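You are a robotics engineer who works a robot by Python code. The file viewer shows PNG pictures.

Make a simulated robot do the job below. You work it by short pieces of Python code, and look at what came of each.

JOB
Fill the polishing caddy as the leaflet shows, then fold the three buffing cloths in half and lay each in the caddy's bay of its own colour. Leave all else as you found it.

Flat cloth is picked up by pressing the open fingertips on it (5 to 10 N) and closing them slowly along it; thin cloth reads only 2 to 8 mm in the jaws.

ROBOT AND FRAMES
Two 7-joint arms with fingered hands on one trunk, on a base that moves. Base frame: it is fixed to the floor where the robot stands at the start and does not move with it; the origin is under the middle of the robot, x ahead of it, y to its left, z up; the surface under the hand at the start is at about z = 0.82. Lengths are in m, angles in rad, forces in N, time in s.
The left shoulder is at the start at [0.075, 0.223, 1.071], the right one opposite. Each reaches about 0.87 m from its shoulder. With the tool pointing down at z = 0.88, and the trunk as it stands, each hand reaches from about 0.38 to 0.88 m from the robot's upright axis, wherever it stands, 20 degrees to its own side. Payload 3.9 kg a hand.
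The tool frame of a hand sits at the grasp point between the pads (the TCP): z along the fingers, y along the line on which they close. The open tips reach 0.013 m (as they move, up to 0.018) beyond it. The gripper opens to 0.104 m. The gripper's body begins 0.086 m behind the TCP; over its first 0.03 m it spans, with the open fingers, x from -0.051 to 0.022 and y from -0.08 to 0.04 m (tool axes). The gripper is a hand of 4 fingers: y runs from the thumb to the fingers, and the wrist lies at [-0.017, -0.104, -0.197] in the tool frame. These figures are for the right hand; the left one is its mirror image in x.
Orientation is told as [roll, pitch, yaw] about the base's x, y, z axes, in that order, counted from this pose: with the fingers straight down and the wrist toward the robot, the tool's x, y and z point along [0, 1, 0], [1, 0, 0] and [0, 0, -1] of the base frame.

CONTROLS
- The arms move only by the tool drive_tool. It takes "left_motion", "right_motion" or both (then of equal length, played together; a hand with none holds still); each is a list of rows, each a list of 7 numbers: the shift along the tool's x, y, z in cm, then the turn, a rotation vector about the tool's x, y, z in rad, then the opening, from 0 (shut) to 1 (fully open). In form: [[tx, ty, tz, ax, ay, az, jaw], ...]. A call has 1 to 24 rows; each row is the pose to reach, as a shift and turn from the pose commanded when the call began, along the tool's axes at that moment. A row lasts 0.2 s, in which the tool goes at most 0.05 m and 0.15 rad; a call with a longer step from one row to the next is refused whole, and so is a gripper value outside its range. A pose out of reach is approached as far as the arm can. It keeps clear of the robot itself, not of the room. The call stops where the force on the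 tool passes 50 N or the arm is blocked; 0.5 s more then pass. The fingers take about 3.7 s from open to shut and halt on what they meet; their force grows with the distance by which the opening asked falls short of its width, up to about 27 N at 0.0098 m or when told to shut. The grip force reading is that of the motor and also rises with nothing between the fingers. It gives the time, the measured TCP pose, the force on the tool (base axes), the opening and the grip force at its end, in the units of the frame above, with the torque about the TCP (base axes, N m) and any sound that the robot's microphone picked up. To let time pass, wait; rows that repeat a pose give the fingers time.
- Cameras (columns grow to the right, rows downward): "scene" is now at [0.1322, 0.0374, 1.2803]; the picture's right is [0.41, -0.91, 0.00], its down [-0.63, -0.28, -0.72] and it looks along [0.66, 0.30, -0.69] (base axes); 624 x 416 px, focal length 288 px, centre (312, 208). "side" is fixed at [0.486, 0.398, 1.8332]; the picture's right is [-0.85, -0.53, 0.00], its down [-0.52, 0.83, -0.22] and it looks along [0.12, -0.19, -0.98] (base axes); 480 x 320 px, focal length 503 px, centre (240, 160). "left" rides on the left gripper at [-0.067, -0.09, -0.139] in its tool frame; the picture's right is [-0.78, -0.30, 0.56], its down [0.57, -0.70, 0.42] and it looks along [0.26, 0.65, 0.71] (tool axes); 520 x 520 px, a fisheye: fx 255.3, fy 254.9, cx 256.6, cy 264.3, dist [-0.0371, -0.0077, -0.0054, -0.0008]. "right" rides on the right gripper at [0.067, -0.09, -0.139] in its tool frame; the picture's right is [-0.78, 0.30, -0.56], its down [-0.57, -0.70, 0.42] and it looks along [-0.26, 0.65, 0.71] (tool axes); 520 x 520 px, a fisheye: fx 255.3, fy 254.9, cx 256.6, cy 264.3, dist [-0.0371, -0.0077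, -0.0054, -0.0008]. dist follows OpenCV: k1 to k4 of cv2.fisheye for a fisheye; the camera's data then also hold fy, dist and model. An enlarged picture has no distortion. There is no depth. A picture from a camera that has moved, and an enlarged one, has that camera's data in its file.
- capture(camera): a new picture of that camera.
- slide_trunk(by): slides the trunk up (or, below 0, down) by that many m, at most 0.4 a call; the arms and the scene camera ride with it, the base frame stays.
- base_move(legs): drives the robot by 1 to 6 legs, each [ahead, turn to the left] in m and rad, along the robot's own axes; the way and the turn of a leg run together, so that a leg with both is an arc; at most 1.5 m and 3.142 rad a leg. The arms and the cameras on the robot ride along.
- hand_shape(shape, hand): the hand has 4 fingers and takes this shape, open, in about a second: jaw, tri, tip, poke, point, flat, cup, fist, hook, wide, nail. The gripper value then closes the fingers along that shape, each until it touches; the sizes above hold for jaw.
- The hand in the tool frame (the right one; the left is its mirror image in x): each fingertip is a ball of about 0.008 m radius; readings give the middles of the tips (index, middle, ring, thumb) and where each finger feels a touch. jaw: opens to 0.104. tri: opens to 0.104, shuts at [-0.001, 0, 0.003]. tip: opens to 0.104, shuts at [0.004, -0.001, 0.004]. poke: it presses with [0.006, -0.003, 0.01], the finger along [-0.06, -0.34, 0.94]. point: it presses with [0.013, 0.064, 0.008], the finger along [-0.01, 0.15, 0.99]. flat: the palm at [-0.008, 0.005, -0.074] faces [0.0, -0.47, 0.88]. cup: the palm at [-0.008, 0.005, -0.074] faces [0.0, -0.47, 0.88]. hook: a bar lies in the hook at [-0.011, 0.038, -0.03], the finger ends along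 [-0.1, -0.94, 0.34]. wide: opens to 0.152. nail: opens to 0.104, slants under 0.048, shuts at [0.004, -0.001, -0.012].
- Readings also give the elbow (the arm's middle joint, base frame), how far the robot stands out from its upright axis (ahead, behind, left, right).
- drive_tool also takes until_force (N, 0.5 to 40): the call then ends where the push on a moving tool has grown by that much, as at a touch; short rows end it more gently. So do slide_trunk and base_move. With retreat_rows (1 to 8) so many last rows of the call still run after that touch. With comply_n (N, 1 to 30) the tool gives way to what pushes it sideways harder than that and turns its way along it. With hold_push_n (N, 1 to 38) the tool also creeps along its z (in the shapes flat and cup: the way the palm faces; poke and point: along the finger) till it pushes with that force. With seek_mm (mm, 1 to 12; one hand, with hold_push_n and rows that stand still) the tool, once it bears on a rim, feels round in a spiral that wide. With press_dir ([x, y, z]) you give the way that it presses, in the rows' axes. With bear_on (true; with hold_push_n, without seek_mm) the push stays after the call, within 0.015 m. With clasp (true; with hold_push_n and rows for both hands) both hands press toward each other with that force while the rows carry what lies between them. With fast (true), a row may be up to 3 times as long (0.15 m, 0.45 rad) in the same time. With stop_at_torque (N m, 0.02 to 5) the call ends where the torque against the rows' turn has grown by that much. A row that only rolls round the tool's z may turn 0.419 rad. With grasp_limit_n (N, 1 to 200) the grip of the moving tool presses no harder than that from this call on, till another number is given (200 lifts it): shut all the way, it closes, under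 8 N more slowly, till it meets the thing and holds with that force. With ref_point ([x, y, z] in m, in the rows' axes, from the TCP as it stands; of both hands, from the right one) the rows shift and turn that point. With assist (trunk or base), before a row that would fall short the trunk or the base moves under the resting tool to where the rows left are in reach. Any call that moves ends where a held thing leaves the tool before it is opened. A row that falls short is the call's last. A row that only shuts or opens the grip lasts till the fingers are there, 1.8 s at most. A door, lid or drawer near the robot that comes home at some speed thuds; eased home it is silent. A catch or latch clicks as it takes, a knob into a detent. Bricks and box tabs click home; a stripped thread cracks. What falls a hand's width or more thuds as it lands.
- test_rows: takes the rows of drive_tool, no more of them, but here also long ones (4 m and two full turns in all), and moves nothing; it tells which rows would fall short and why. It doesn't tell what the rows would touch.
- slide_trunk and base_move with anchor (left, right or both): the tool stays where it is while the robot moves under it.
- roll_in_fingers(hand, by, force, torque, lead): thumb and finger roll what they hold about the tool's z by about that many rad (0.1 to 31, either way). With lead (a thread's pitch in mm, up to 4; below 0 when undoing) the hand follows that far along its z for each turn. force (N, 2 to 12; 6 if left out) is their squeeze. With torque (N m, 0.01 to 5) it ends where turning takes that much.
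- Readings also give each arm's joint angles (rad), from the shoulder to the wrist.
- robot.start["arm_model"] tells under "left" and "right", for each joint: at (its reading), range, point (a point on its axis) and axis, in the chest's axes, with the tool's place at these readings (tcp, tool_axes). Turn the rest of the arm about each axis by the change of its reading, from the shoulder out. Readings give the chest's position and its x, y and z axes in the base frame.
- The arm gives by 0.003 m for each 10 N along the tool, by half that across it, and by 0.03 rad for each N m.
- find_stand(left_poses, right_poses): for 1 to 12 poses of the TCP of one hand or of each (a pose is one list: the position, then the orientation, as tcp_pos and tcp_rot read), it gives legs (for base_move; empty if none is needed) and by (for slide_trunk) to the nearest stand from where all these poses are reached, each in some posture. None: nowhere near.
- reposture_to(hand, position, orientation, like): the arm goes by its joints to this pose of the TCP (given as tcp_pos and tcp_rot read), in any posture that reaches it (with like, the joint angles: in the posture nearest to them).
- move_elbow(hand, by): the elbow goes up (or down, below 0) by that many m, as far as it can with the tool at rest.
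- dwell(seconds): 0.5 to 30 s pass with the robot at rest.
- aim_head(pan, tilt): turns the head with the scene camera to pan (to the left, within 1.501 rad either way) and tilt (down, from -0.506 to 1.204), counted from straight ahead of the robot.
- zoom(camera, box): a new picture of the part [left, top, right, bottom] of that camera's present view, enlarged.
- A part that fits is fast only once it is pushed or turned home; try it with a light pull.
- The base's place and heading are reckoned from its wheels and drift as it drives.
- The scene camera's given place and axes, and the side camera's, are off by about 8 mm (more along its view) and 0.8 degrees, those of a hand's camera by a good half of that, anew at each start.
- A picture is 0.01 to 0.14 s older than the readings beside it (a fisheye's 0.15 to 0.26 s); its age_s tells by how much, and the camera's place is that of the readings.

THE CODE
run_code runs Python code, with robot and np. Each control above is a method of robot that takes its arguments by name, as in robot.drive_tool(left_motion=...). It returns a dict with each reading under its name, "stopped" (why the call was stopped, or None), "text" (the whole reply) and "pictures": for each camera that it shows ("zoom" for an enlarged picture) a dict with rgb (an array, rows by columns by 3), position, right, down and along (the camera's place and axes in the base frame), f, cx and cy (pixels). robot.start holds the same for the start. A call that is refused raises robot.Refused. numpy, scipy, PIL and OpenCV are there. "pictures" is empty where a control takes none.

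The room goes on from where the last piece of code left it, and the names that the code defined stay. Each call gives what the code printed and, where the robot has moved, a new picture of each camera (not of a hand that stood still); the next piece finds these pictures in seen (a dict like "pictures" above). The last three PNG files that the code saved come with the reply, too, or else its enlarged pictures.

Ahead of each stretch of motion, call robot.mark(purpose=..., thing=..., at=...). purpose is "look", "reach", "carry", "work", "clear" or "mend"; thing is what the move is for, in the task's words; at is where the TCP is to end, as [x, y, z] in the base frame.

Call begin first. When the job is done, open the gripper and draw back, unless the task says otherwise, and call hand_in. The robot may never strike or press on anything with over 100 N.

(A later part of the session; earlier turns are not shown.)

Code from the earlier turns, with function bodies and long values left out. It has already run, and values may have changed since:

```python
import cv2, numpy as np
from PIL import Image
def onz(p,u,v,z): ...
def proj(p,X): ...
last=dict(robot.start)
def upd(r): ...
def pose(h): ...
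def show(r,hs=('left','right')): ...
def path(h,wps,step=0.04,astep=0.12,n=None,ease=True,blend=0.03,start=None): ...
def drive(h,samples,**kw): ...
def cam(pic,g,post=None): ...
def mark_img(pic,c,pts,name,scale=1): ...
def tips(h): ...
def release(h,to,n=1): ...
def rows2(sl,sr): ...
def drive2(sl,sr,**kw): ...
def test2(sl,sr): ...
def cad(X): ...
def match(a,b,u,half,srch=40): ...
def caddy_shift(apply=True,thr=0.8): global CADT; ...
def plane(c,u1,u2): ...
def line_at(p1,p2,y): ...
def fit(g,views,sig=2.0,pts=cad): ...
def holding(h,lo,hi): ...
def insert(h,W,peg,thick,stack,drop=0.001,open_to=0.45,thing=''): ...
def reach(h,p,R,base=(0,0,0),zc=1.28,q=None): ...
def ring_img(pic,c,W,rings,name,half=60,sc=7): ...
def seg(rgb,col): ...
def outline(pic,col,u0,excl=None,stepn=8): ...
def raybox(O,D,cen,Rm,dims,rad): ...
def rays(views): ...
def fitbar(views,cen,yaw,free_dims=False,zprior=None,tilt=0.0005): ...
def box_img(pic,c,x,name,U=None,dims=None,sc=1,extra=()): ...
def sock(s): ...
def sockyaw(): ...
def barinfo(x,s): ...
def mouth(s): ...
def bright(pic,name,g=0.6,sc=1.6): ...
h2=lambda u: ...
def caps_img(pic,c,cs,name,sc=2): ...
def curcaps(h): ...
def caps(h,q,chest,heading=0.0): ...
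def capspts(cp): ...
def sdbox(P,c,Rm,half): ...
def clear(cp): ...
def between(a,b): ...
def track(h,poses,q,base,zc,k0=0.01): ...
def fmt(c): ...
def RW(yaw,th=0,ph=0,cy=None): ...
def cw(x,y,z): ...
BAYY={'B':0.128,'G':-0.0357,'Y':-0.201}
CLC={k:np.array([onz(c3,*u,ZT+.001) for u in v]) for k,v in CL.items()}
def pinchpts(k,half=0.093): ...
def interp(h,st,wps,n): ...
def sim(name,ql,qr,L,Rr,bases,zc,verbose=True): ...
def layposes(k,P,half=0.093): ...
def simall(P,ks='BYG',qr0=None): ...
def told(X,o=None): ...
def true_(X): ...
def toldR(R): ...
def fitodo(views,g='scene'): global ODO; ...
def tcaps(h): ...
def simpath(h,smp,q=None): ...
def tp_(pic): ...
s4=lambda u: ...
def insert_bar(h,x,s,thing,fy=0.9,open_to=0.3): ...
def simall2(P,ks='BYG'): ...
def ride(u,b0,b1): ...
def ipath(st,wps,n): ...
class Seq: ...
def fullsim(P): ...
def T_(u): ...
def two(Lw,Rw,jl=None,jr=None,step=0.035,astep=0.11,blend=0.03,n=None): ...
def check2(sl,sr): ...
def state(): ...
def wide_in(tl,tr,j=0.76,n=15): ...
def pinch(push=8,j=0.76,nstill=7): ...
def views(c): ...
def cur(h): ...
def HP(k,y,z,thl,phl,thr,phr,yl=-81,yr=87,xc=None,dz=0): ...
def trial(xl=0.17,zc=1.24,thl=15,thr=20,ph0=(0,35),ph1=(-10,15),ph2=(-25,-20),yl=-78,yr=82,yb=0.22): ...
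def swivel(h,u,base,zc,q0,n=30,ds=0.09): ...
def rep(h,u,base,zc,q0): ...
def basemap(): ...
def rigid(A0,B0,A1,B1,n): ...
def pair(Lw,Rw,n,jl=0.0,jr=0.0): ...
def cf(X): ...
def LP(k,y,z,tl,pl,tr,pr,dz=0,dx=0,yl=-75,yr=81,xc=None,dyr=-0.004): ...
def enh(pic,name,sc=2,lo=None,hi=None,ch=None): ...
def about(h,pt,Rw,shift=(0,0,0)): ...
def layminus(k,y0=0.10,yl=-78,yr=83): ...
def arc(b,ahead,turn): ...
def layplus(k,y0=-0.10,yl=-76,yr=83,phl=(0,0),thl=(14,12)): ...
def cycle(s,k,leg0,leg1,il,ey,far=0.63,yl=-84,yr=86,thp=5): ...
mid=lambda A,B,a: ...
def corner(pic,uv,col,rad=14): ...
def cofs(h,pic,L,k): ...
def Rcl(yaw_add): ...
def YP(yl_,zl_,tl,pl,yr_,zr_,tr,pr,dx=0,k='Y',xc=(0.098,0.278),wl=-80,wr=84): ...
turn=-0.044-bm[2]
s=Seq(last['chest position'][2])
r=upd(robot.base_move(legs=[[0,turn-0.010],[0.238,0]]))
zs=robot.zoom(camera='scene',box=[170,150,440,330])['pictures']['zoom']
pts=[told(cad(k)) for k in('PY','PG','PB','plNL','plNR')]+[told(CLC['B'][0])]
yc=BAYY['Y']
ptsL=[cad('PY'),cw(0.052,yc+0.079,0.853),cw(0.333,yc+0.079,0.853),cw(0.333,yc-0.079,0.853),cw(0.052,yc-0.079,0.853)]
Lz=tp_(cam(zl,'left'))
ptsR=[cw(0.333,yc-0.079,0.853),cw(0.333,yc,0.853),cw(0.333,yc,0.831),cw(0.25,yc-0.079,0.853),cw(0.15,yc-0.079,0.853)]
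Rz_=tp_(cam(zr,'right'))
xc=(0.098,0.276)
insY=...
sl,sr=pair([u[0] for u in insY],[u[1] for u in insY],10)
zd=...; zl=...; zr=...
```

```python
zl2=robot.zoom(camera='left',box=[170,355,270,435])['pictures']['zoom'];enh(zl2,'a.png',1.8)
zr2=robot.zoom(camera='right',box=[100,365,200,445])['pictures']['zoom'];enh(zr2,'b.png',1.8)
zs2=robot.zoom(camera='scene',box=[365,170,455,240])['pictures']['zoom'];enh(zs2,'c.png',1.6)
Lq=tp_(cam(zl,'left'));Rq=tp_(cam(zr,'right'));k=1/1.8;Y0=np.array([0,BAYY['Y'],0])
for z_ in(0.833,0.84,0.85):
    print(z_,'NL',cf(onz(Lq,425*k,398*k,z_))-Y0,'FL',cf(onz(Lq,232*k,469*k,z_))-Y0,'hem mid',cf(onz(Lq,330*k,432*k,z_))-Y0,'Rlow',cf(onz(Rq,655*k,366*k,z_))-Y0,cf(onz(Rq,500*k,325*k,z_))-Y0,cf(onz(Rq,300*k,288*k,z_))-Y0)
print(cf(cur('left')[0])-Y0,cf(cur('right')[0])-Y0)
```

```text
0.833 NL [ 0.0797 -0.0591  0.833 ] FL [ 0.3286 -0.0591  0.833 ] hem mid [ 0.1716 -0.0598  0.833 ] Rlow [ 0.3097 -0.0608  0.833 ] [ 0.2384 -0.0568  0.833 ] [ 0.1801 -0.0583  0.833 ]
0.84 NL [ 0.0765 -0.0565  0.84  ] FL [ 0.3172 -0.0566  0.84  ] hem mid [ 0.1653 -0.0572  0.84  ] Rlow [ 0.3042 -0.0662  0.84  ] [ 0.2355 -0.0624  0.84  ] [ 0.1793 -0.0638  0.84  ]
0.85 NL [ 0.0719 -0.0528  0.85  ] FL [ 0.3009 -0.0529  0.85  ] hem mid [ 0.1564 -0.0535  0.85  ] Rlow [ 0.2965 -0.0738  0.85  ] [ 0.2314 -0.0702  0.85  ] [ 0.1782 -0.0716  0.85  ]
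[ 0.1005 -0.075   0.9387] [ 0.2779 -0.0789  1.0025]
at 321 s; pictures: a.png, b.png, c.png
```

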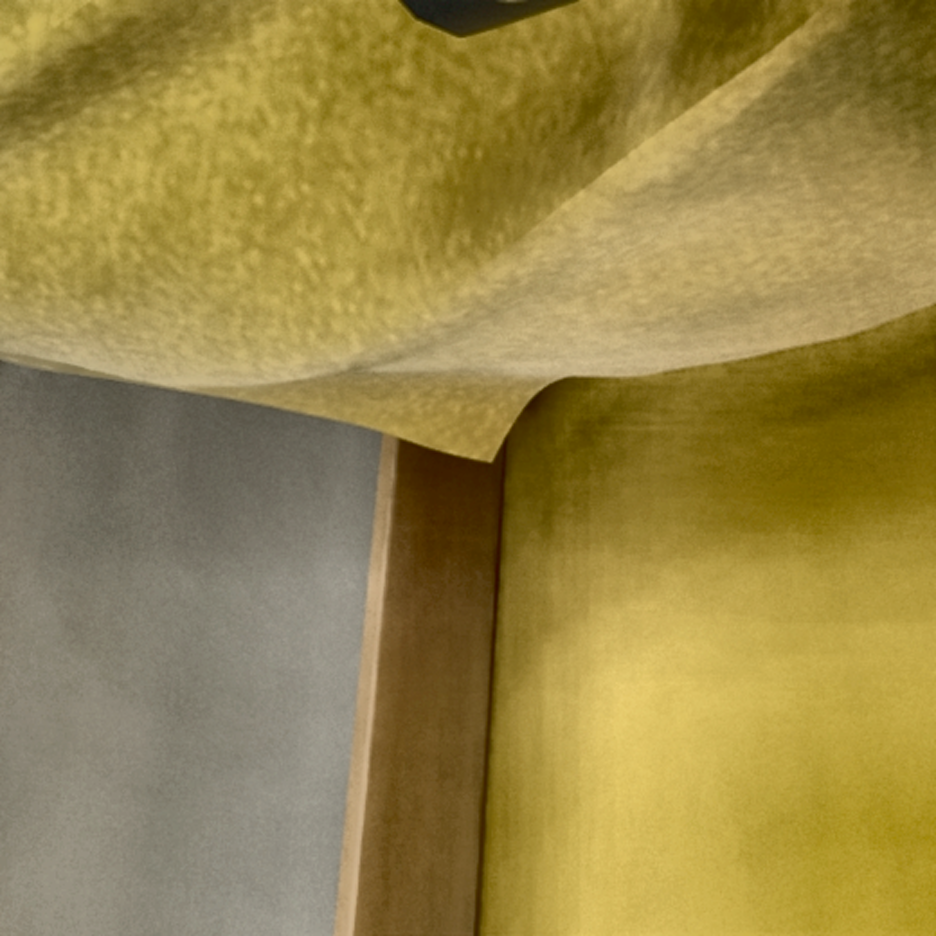

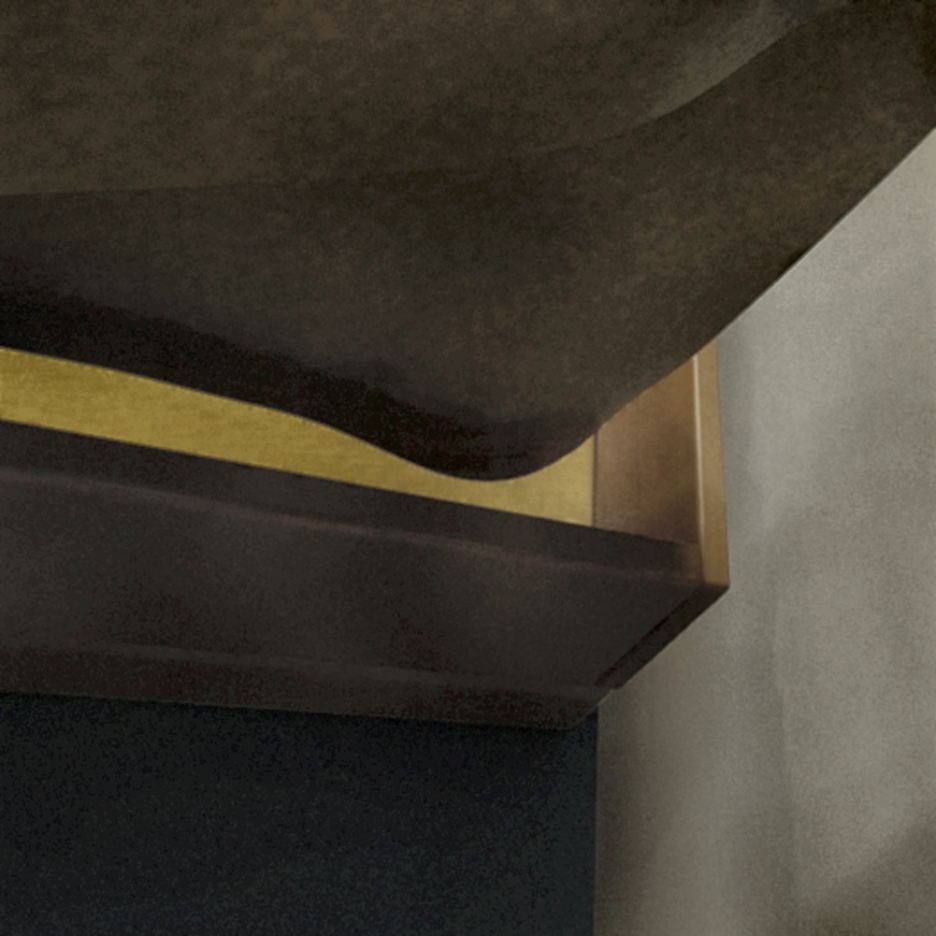

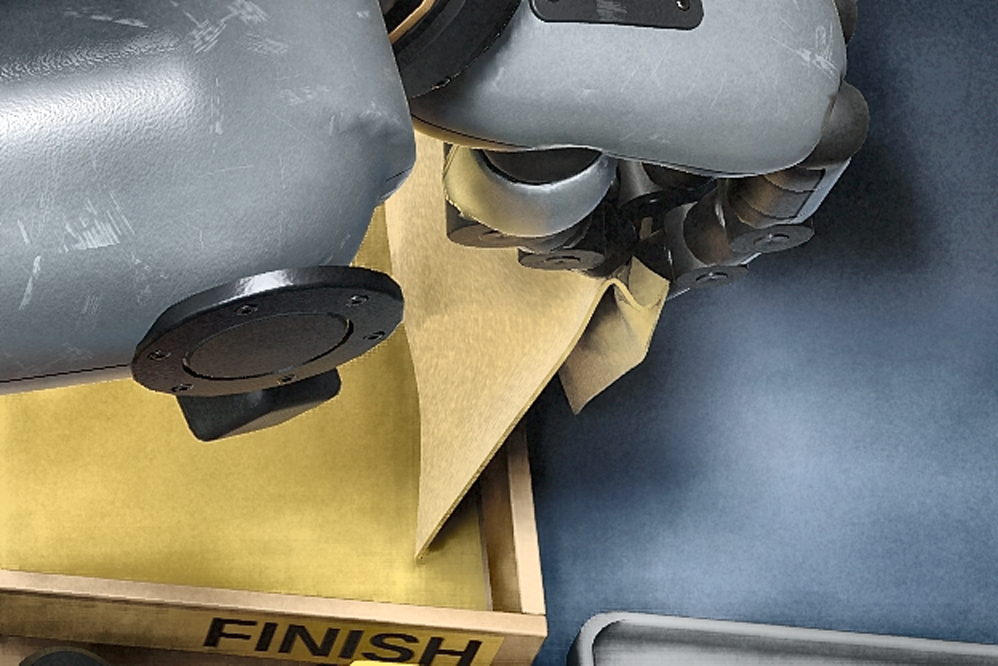

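```python
xc=(0.095,0.274);F=0.831
layY=[YP(-0.062,F+0.100,16,-8,-0.058,F+0.166,22,40,xc=xc),
      YP(-0.047,F+0.093,15,-9,-0.038,F+0.156,21,37,xc=xc),
      YP(-0.032,F+0.083,14,-10,-0.016,F+0.138,21,32,xc=xc),
      YP(-0.018,F+0.071,13,-10,0.002,F+0.112,20,25,xc=xc),
      YP(-0.008,F+0.062,12,-11,0.003,F+0.085,19,17,xc=xc),
      YP(0.002,F+0.052,12,-11,0.005,F+0.062,18,10,xc=xc),
      YP(0.014,F+0.040,11,-12,0.020,F+0.047,17,6,xc=xc),
      YP(0.024,F+0.030,10,-12,0.032,F+0.035,16,4,xc=xc),
      YP(0.030,F+0.023,10,-12,0.038,F+0.026,15,3,xc=xc)]
sl,sr=pair([u[0] for u in layY],[u[1] for u in layY],20);print([round(float(np.linalg.norm(a[0]-b[0])),4) for a,b in zip(sl,sr)])
if check2(sl,sr):
    robot.mark(purpose='carry',thing='yellow buffing cloth',at=list(np.round(sr[-1][0],3)))
    drive2(sl,sr);state();print(last['right_elbow'])
    zl=robot.zoom(camera='left',box=[150,190,370,420])['pictures']['zoom'];enh(zl,'a.png',1.8)
    zr=robot.zoom(camera='right',box=[20,180,320,490])['pictures']['zoom'];enh(zr,'b.png',1.8)
    zs=robot.zoom(camera='scene',box=[300,135,450,240])['pictures']['zoom'];enh(zs,'c.png',1.8)
```

```text
[0.1891, 0.1903, 0.1904, 0.1899, 0.1891, 0.1882, 0.1872, 0.1858, 0.1847, 0.1833, 0.182, 0.1809, 0.1801, 0.1796, 0.1793, 0.1792, 0.1791, 0.1791, 0.1791, 0.1791]
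model    err 0.000 0.000 marg 0.69 0.62 Lshelf 0.038(j6) Lrow 0.040(cam) Lwalls 0.009(thumb) Rshelf 0.015(j6) Rwalls 0.017(thumb)
      [ 0.67  0.64 -1.1   1.8   0.99 -0.63 -0.31] [ 0.92  0.52 -0.87  1.1   1.52 -0.89 -1.15]
20 every row is in reach
t 328.1 stopped: None
  left pos [0.6937, 0.0891, 0.8548] rot [0.134, -0.236, -1.444] F [-0.1, -0.1, 0.7] T [0.11, -0.01, -0.01] gap 0.0007 gf 27.0
  right pos [0.8724, 0.0837, 0.8569] rot [-0.255, -0.08, 1.417] F [0.1, 0.2, 0.4] T [-0.03, 0.0, -0.01] gap 0.0 gf 27.4
L [0.672, 0.637, -1.098, 1.799, 0.995, -0.632, -0.316] row 0.041(cam) walls 0.009(thumb) 
R [0.993, 0.576, -1.019, 1.098, 1.665, -0.806, -1.145] shelf 0.047(elbow) walls 0.018(thumb) (np.float64(0.068), 'palm2', 'cam') [0.1829, 0.1858, 1.2443]
[0.5009, -0.1451, 1.1329]
at 328 s; pictures: scene, right, left, side, a.png, b.png, c.png
```

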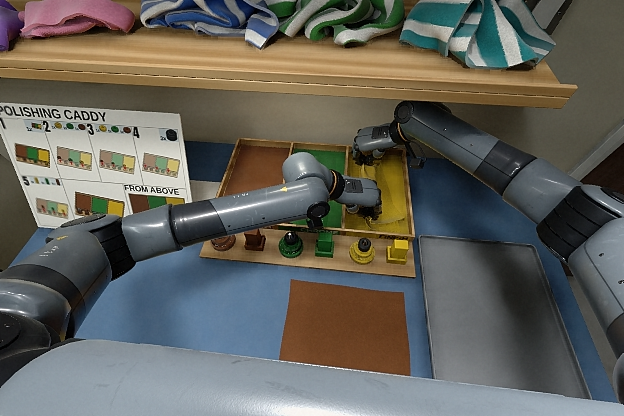

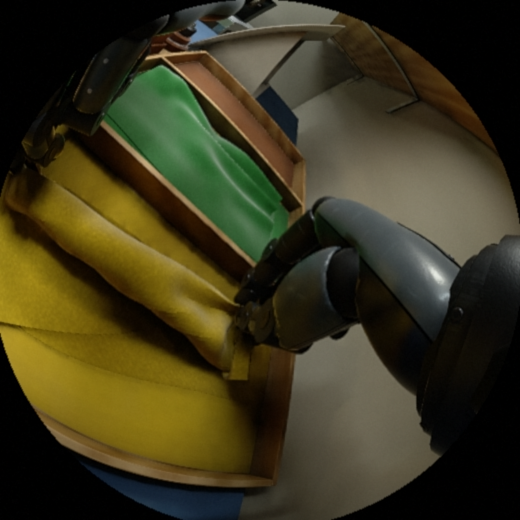

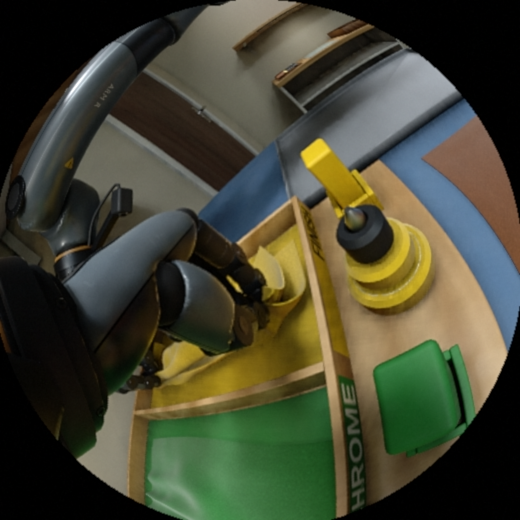

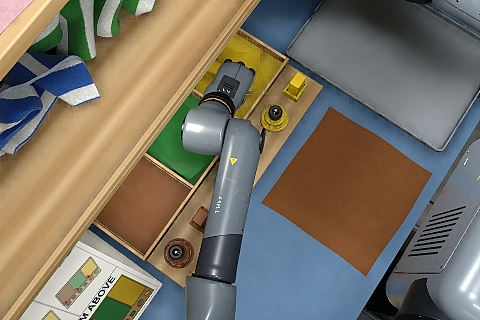

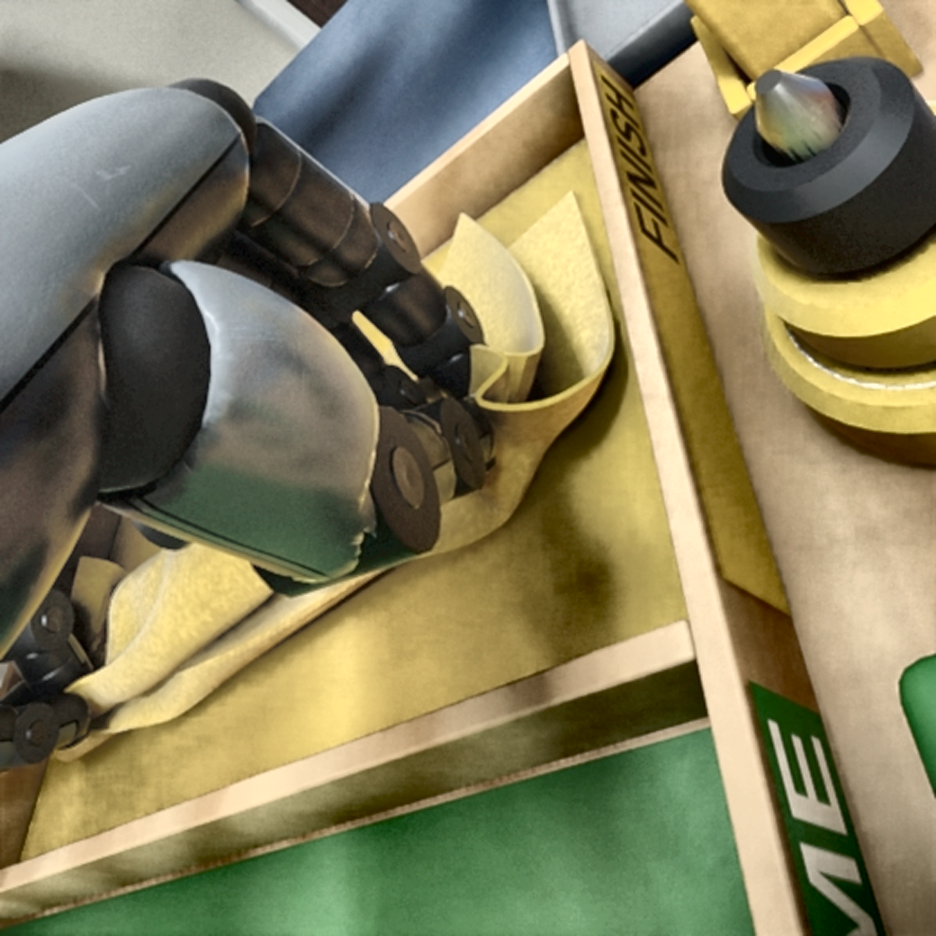

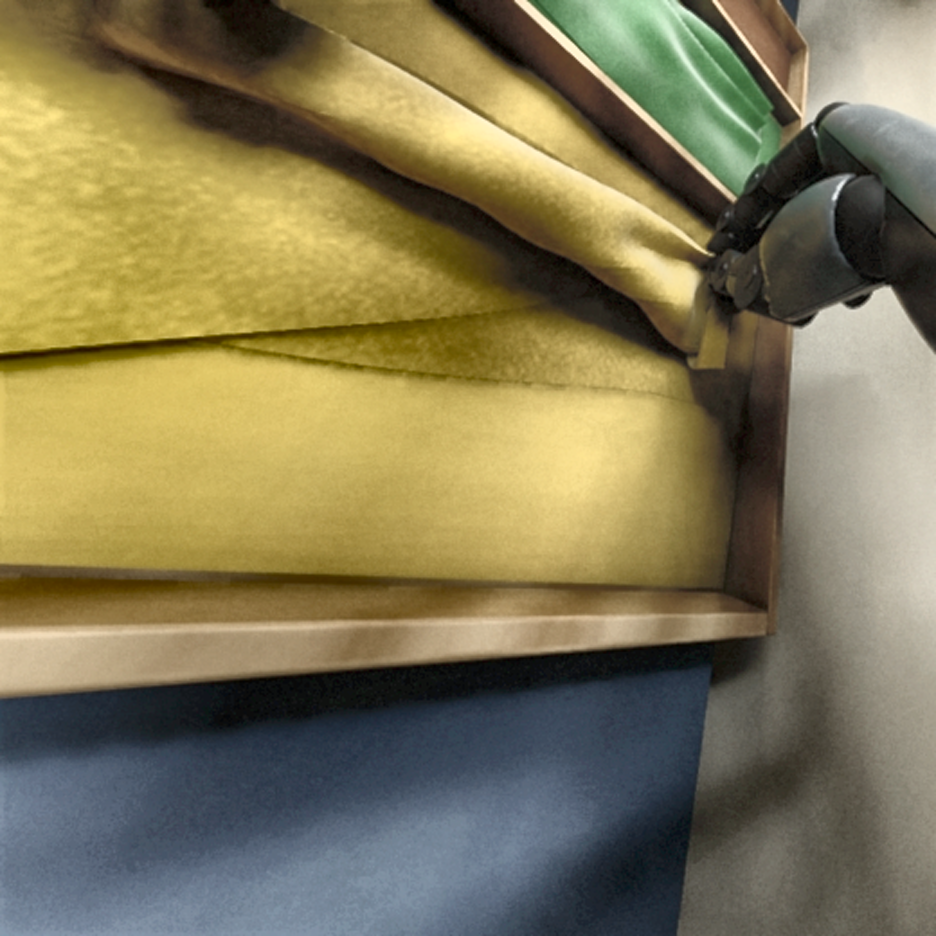

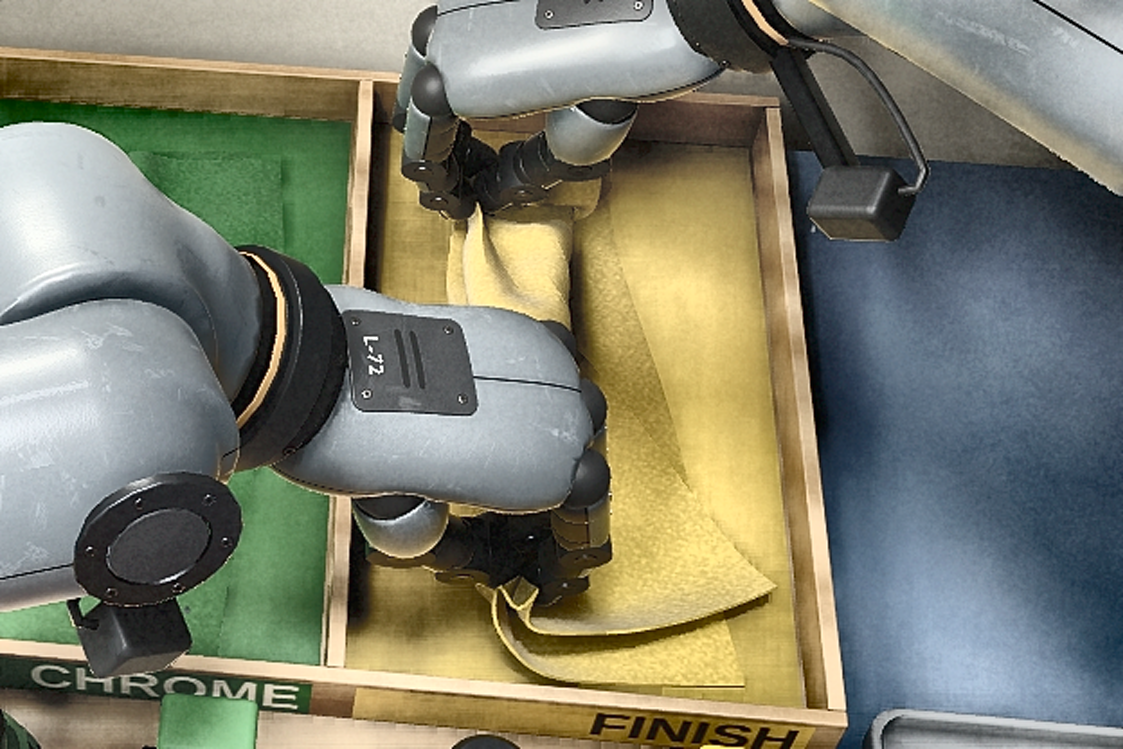

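```python
Sx=tp_(cam(zs,'scene'));k=1/1.8
for nm,uv in dict(NLb=(742,685),midb=(690,485),farb=(612,200),NRt=(773,587)).items():print(nm,cf(onz(Sx,uv[0]*k,uv[1]*k,0.834))-Y0)
Rq=tp_(cam(zr,'right'))
for nm,uv in dict(FLb=(700,402),b2=(450,378),cross=(215,342),t1=(545,301),t0=(5,355)).items():print(nm,cf(onz(Rq,uv[0]*k,uv[1]*k,0.834))-Y0)
wp=[T_(YP(0,1,0,0,y_,F+h_,16,ph_,xc=xc)[1])+(0.0,) for y_,h_,ph_ in((0.055,0.045,2),(0.072,0.058,0))]
sr=path('right',wp,step=0.011);sl=[(*pose('left'),0.0)]*len(sr)
print(np.linalg.norm(sr[-1][0]-sl[-1][0]))
if check2(sl,sr):
    robot.mark(purpose='mend',thing='yellow buffing cloth',at=list(np.round(sr[-1][0],3)))
    r=drive('right',sr);show(r);state()
    zr=robot.zoom(camera='right',box=[20,180,320,490])['pictures']['zoom'];enh(zr,'b.png',1.8)
    zs=robot.zoom(camera='scene',box=[300,135,450,240])['pictures']['zoom'];enh(zs,'c.png',1.8)
```

```text
NLb [ 0.0704 -0.0559  0.834 ]
midb [ 0.154  -0.0425  0.834 ]
farb [ 0.2953 -0.0183  0.834 ]
NRt [ 0.112  -0.0693  0.834 ]
FLb [ 0.2944 -0.0198  0.834 ]
b2 [ 0.1954 -0.0394  0.834 ]
cross [ 0.1512 -0.0456  0.834 ]
t1 [ 0.2082 -0.0092  0.834 ]
t0 [ 0.1327 -0.0547  0.834 ]
0.18570988767960916
model    err 0.000 0.000 marg 0.72 0.98 Lrow 0.041(cam) Lwalls 0.009(thumb) Rshelf 0.030(elbow) Rwalls 0.021(thumb) LR 0.056(palm2/cam)
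      [ 0.67  0.64 -1.1   1.8   1.   -0.63 -0.32] [ 1.06  0.57 -1.08  1.19  1.54 -0.8  -0.95]
6 every row is in reach
t 329.8 stopped: None
  left pos [0.694, 0.0892, 0.8547] rot [0.134, -0.236, -1.444] F [-0.1, 0.1, 0.5] T [0.08, -0.02, -0.01] gap 0.0007 gf 27.7
  right pos [0.8751, 0.1168, 0.8895] rot [-0.279, -0.03, 1.426] F [-0.2, -0.1, 0.5] T [-0.02, -0.01, -0.02] gap 0.0 gf 26.7
L [0.674, 0.637, -1.098, 1.799, 0.995, -0.632, -0.316] row 0.041(cam) walls 0.010(thumb) 
R [1.075, 0.579, -1.101, 1.185, 1.574, -0.794, -0.967] shelf 0.025(elbow) walls 0.049(fing) (np.float64(0.057), 'palm2', 'cam') [0.183, 0.1858, 1.2437]
at 330 s; pictures: scene, right, side, b.png, c.png
```

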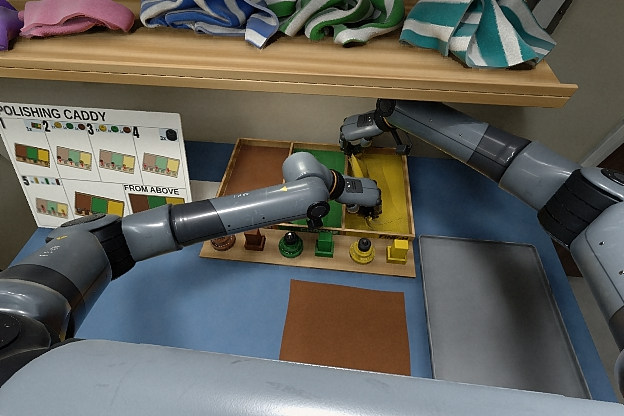

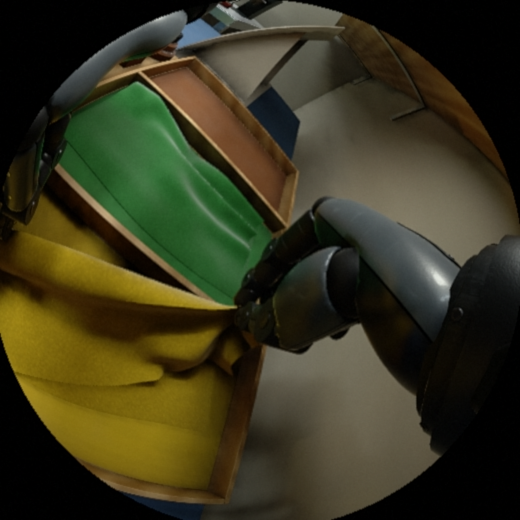

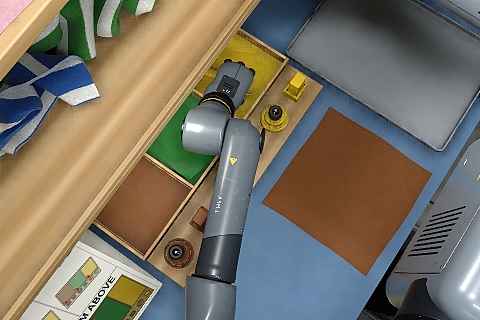

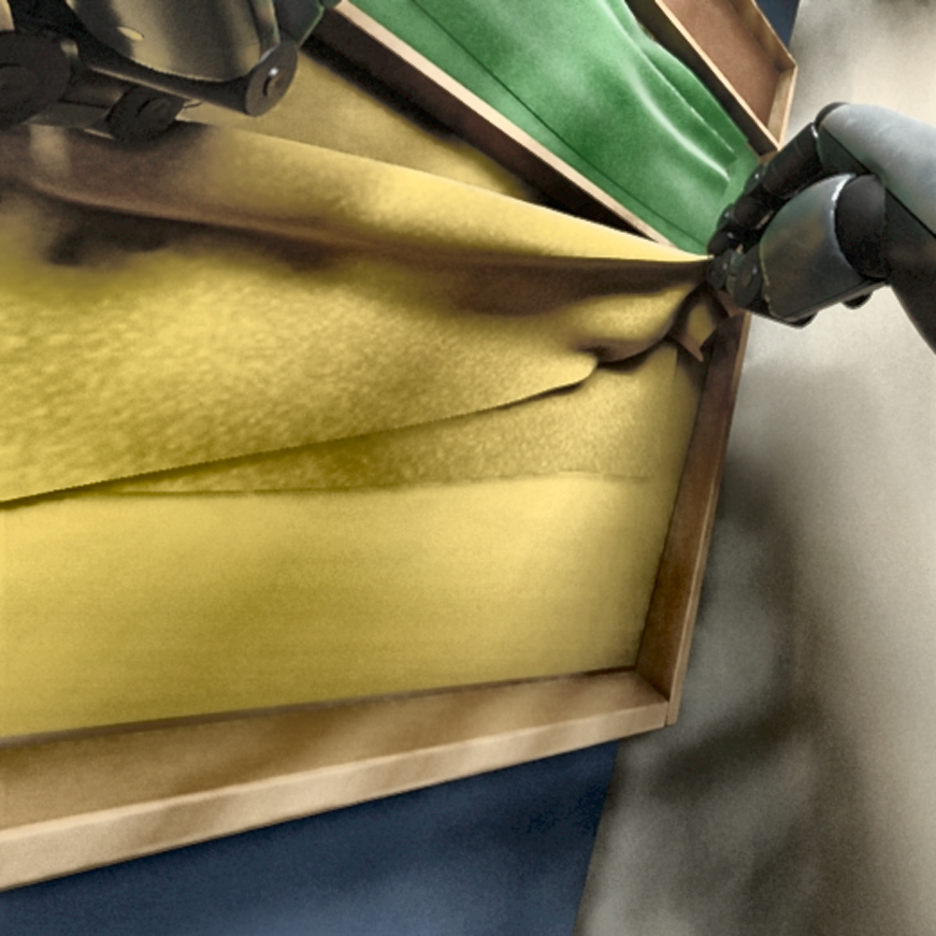

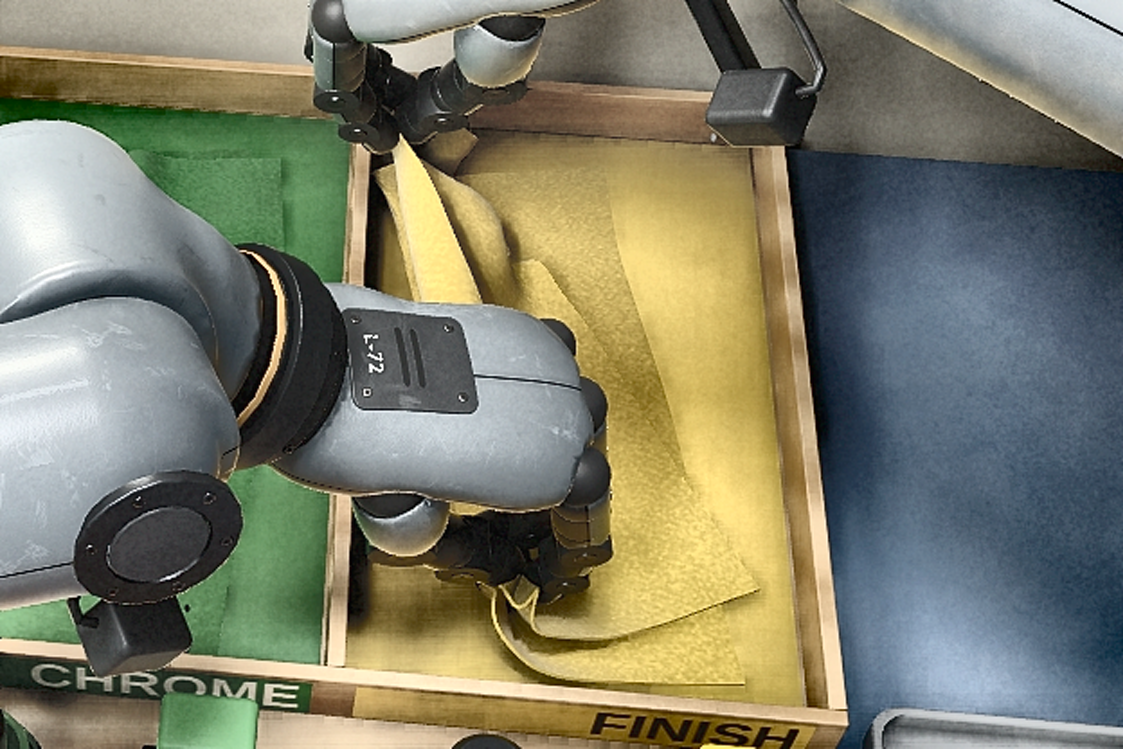

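```python
u=T_(YP(0,1,0,0,0.064,F+0.050,16,2,xc=xc)[1])
robot.mark(purpose='mend',thing='yellow buffing cloth',at=list(np.round(u[0],3)))
r=drive('right',path('right',[(*u,0.0)],n=2));r=release('right',0.3)
u=T_(YP(0,1,0,0,0.025,F+0.066,16,8,xc=xc)[1])
r=drive('right',path('right',[(pose('right')[0]+[0,-0.005,0.012],None,0.3),(*u,0.2)],n=4));show(r,('right',))
zr=robot.zoom(camera='right',box=[60,180,320,440])['pictures']['zoom'];enh(zr,'b.png',1.8)
zs=robot.zoom(camera='scene',box=[330,135,430,205])['pictures']['zoom'];enh(zs,'c.png',1.8)
```

```text
t 331.9 stopped: None
  right pos [0.8729, 0.1087, 0.8806] rot [-0.27, -0.061, 1.417] F [0.2, 0.5, 0.4] T [-0.09, 0.01, 0.0] gap 0.031 gf 0.0
t 333.1 stopped: None
  right pos [0.8716, 0.0707, 0.8969] rot [-0.267, -0.175, 1.415] F [0.0, 0.6, 0.1] T [-0.09, -0.04, -0.03] gap 0.0212 gf 0.1
at 333 s; pictures: scene, right, side, b.png, c.png
```

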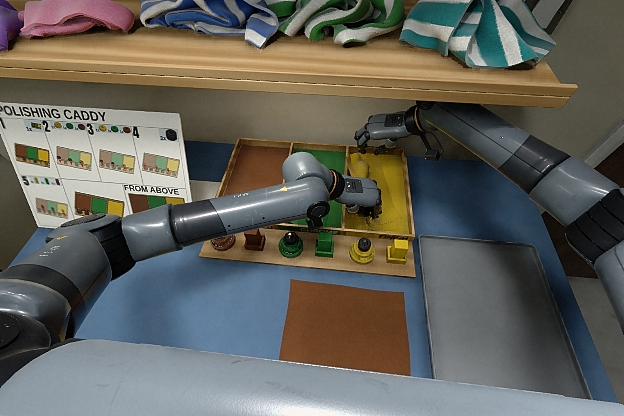

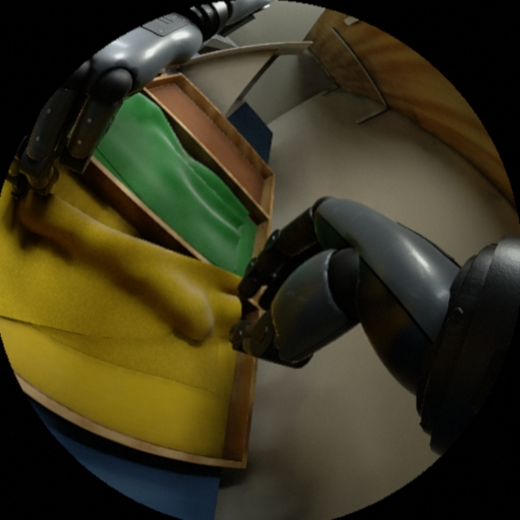

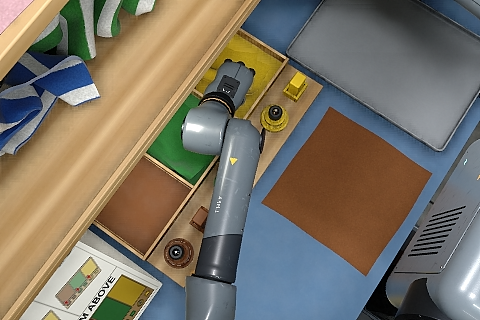

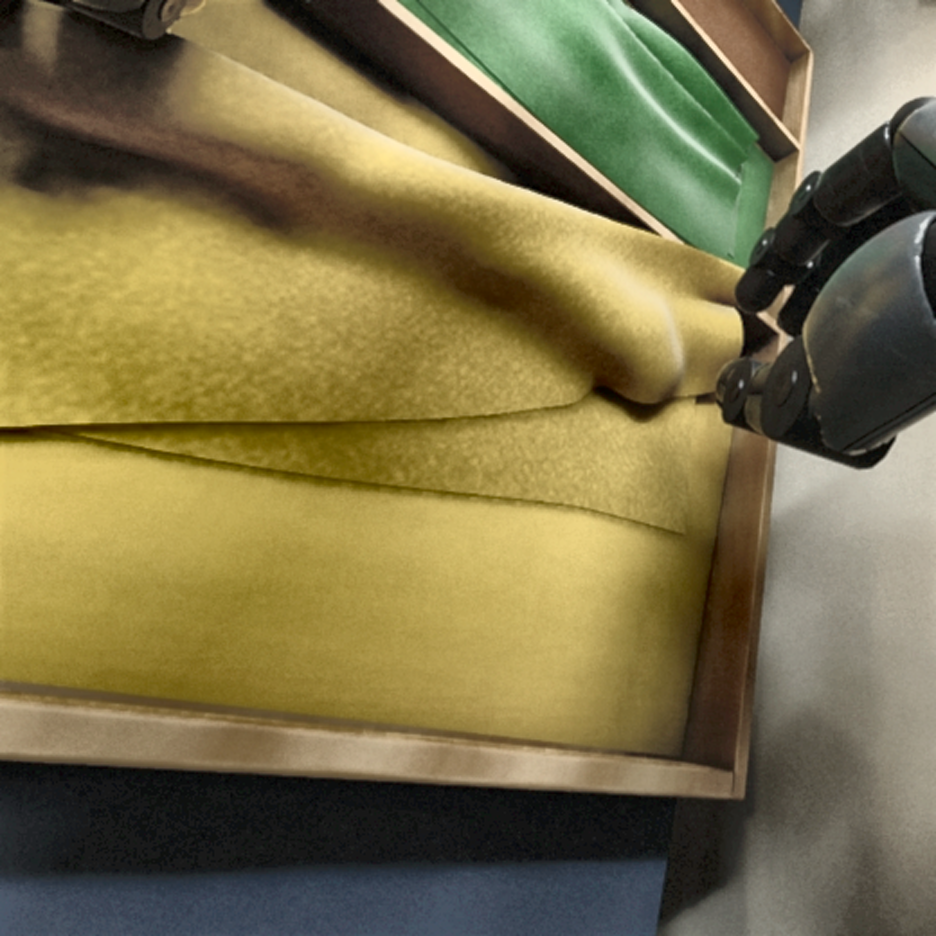

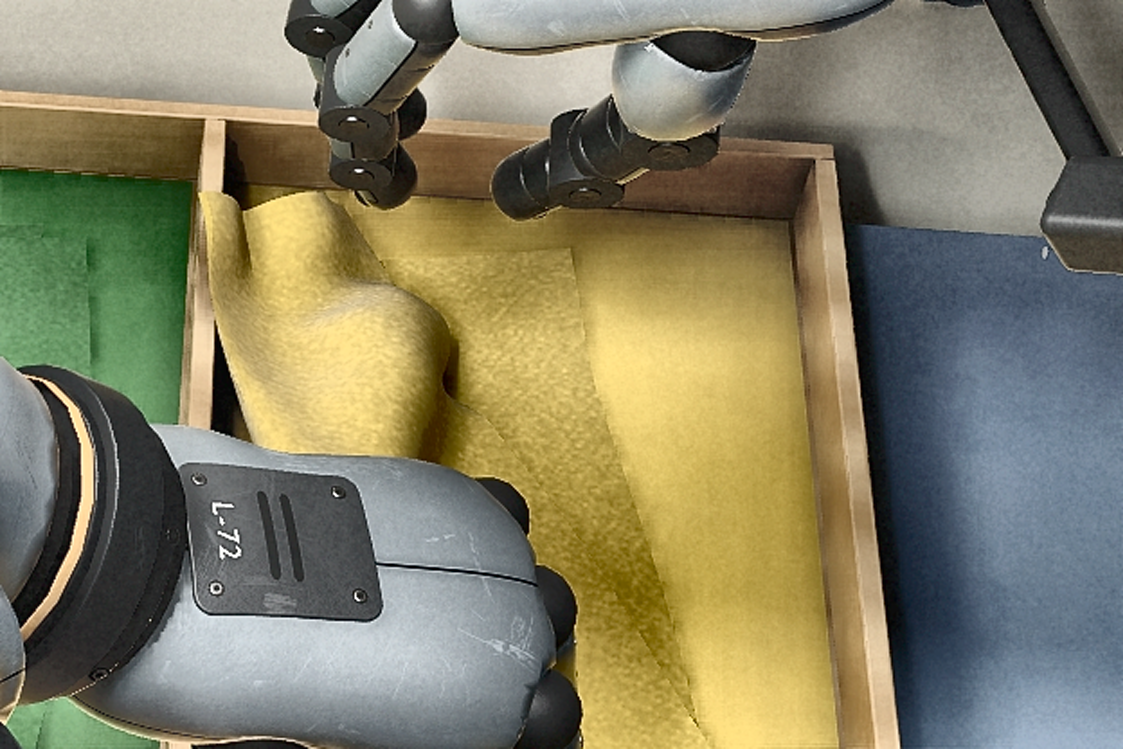

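```python
Sx=tp_(cam(zs,'scene'));Rq=tp_(cam(zr,'right'));k=1/1.8
print('FL',cf(onz(Sx,570*k,249*k,0.833))-Y0,cf(onz(Rq,685*k,533*k,0.833))-Y0,'hem kink',cf(onz(Rq,590*k,398*k,0.835))-Y0,cf(onz(Sx,452*k,400*k,0.835))-Y0,'bulge',cf(onz(Rq,650*k,403*k,0.836))-Y0)
TIP={'right':np.array([0.0075,0.0095,0.005]),'left':np.array([-0.0075,0.0095,0.005])}
def tipto(h,k,x,y,z,R,tip=None):
    """told pose that puts the index tip's middle at caddy (x, y from the bay's middle, z)"""
    tip=TIP[h] if tip is None else tip
    return T_((cw(x,BAYY[k]+y,z)-R@tip,R))
Rs=RW(84,15,-3)
a=tipto('right','Y',0.283,-0.004,0.868,Rs);b=tipto('right','Y',0.283,-0.004,0.8405,Rs);c=tipto('right','Y',0.283,-0.046,0.8405,Rs)
sr=path('right',[(*a,0.0),(*b,0.0)],step=0.014);sl=[(*pose('left'),0.0)]
s2=[(*b,0.0)]*5+path('right',[(*c,0.0)],n=9,start=(*b,0.0))
if check2(sl*len(sr+s2),sr+s2):
    robot.mark(purpose='mend',thing='yellow buffing cloth (bottom corner)',at=list(np.round(c[0],3)))
    r=drive('right',sr);show(r,('right',));print(r['right_fingertips'],[cf(true_(t))-Y0 for t in tips('right')])
    r=drive('right',[(*b,0.0)]*5,hold_push_n=3.5);show(r,('right',));print(r.get('right_touch'),[cf(true_(t))-Y0 for t in tips('right')])
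    zr=robot.zoom(camera='right',box=[130,220,330,420])['pictures']['zoom'];enh(zr,'b.png',1.8)
    zs=robot.zoom(camera='scene',box=[330,135,430,205])['pictures']['zoom'];enh(zs,'c.png',1.8)
```

```text
FL [ 0.3146 -0.0152  0.833 ] [ 0.3119 -0.0186  0.833 ] hem kink [0.2529 0.0093 0.835 ] [0.254  0.0175 0.835 ] bulge [0.2779 0.0188 0.836 ]
model    err 0.000 0.000 marg 0.72 0.95 Lrow 0.041(cam) Lwalls 0.009(thumb) Rshelf 0.030(elbow) Rwalls 0.005(fing)
      [ 0.67  0.63 -1.09  1.8   1.   -0.63 -0.32] [ 0.98  0.63 -0.96  0.99  1.66 -0.92 -1.3 ]
21 every row is in reach
t 335.0 stopped: None
  right pos [0.8839, 0.0342, 0.8478] rot [-0.265, 0.028, 1.426] F [0.1, 0.0, 0.6] T [-0.05, 0.0, 0.0] gap 0.0 gf 20.0
[[0.0073, 0.0059, 0.0043], [-0.011, 0.0038, 0.0041], [-0.0299, -0.0067, -0.0537], [0.0001, -0.0072, 0.0029]] [array([ 0.2826, -0.008 ,  0.8416]), array([ 0.2999, -0.0116,  0.8466]), array([ 0.3022, -0.0206,  0.9076]), array([ 0.2879, -0.0215,  0.8452])]
t 336.5 stopped: None
  right pos [0.8855, 0.0339, 0.8424] rot [-0.267, 0.026, 1.417] F [0.2, -0.1, 2.2] T [-0.07, -0.02, -0.02] gap 0.0 gf 27.0
None [array([ 0.2835, -0.0113,  0.8367]), array([ 0.3007, -0.0153,  0.8429]), array([ 0.3023, -0.0201,  0.9083]), array([ 0.2896, -0.0193,  0.8407])]
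at 337 s; pictures: scene, right, side, b.png, c.png
```

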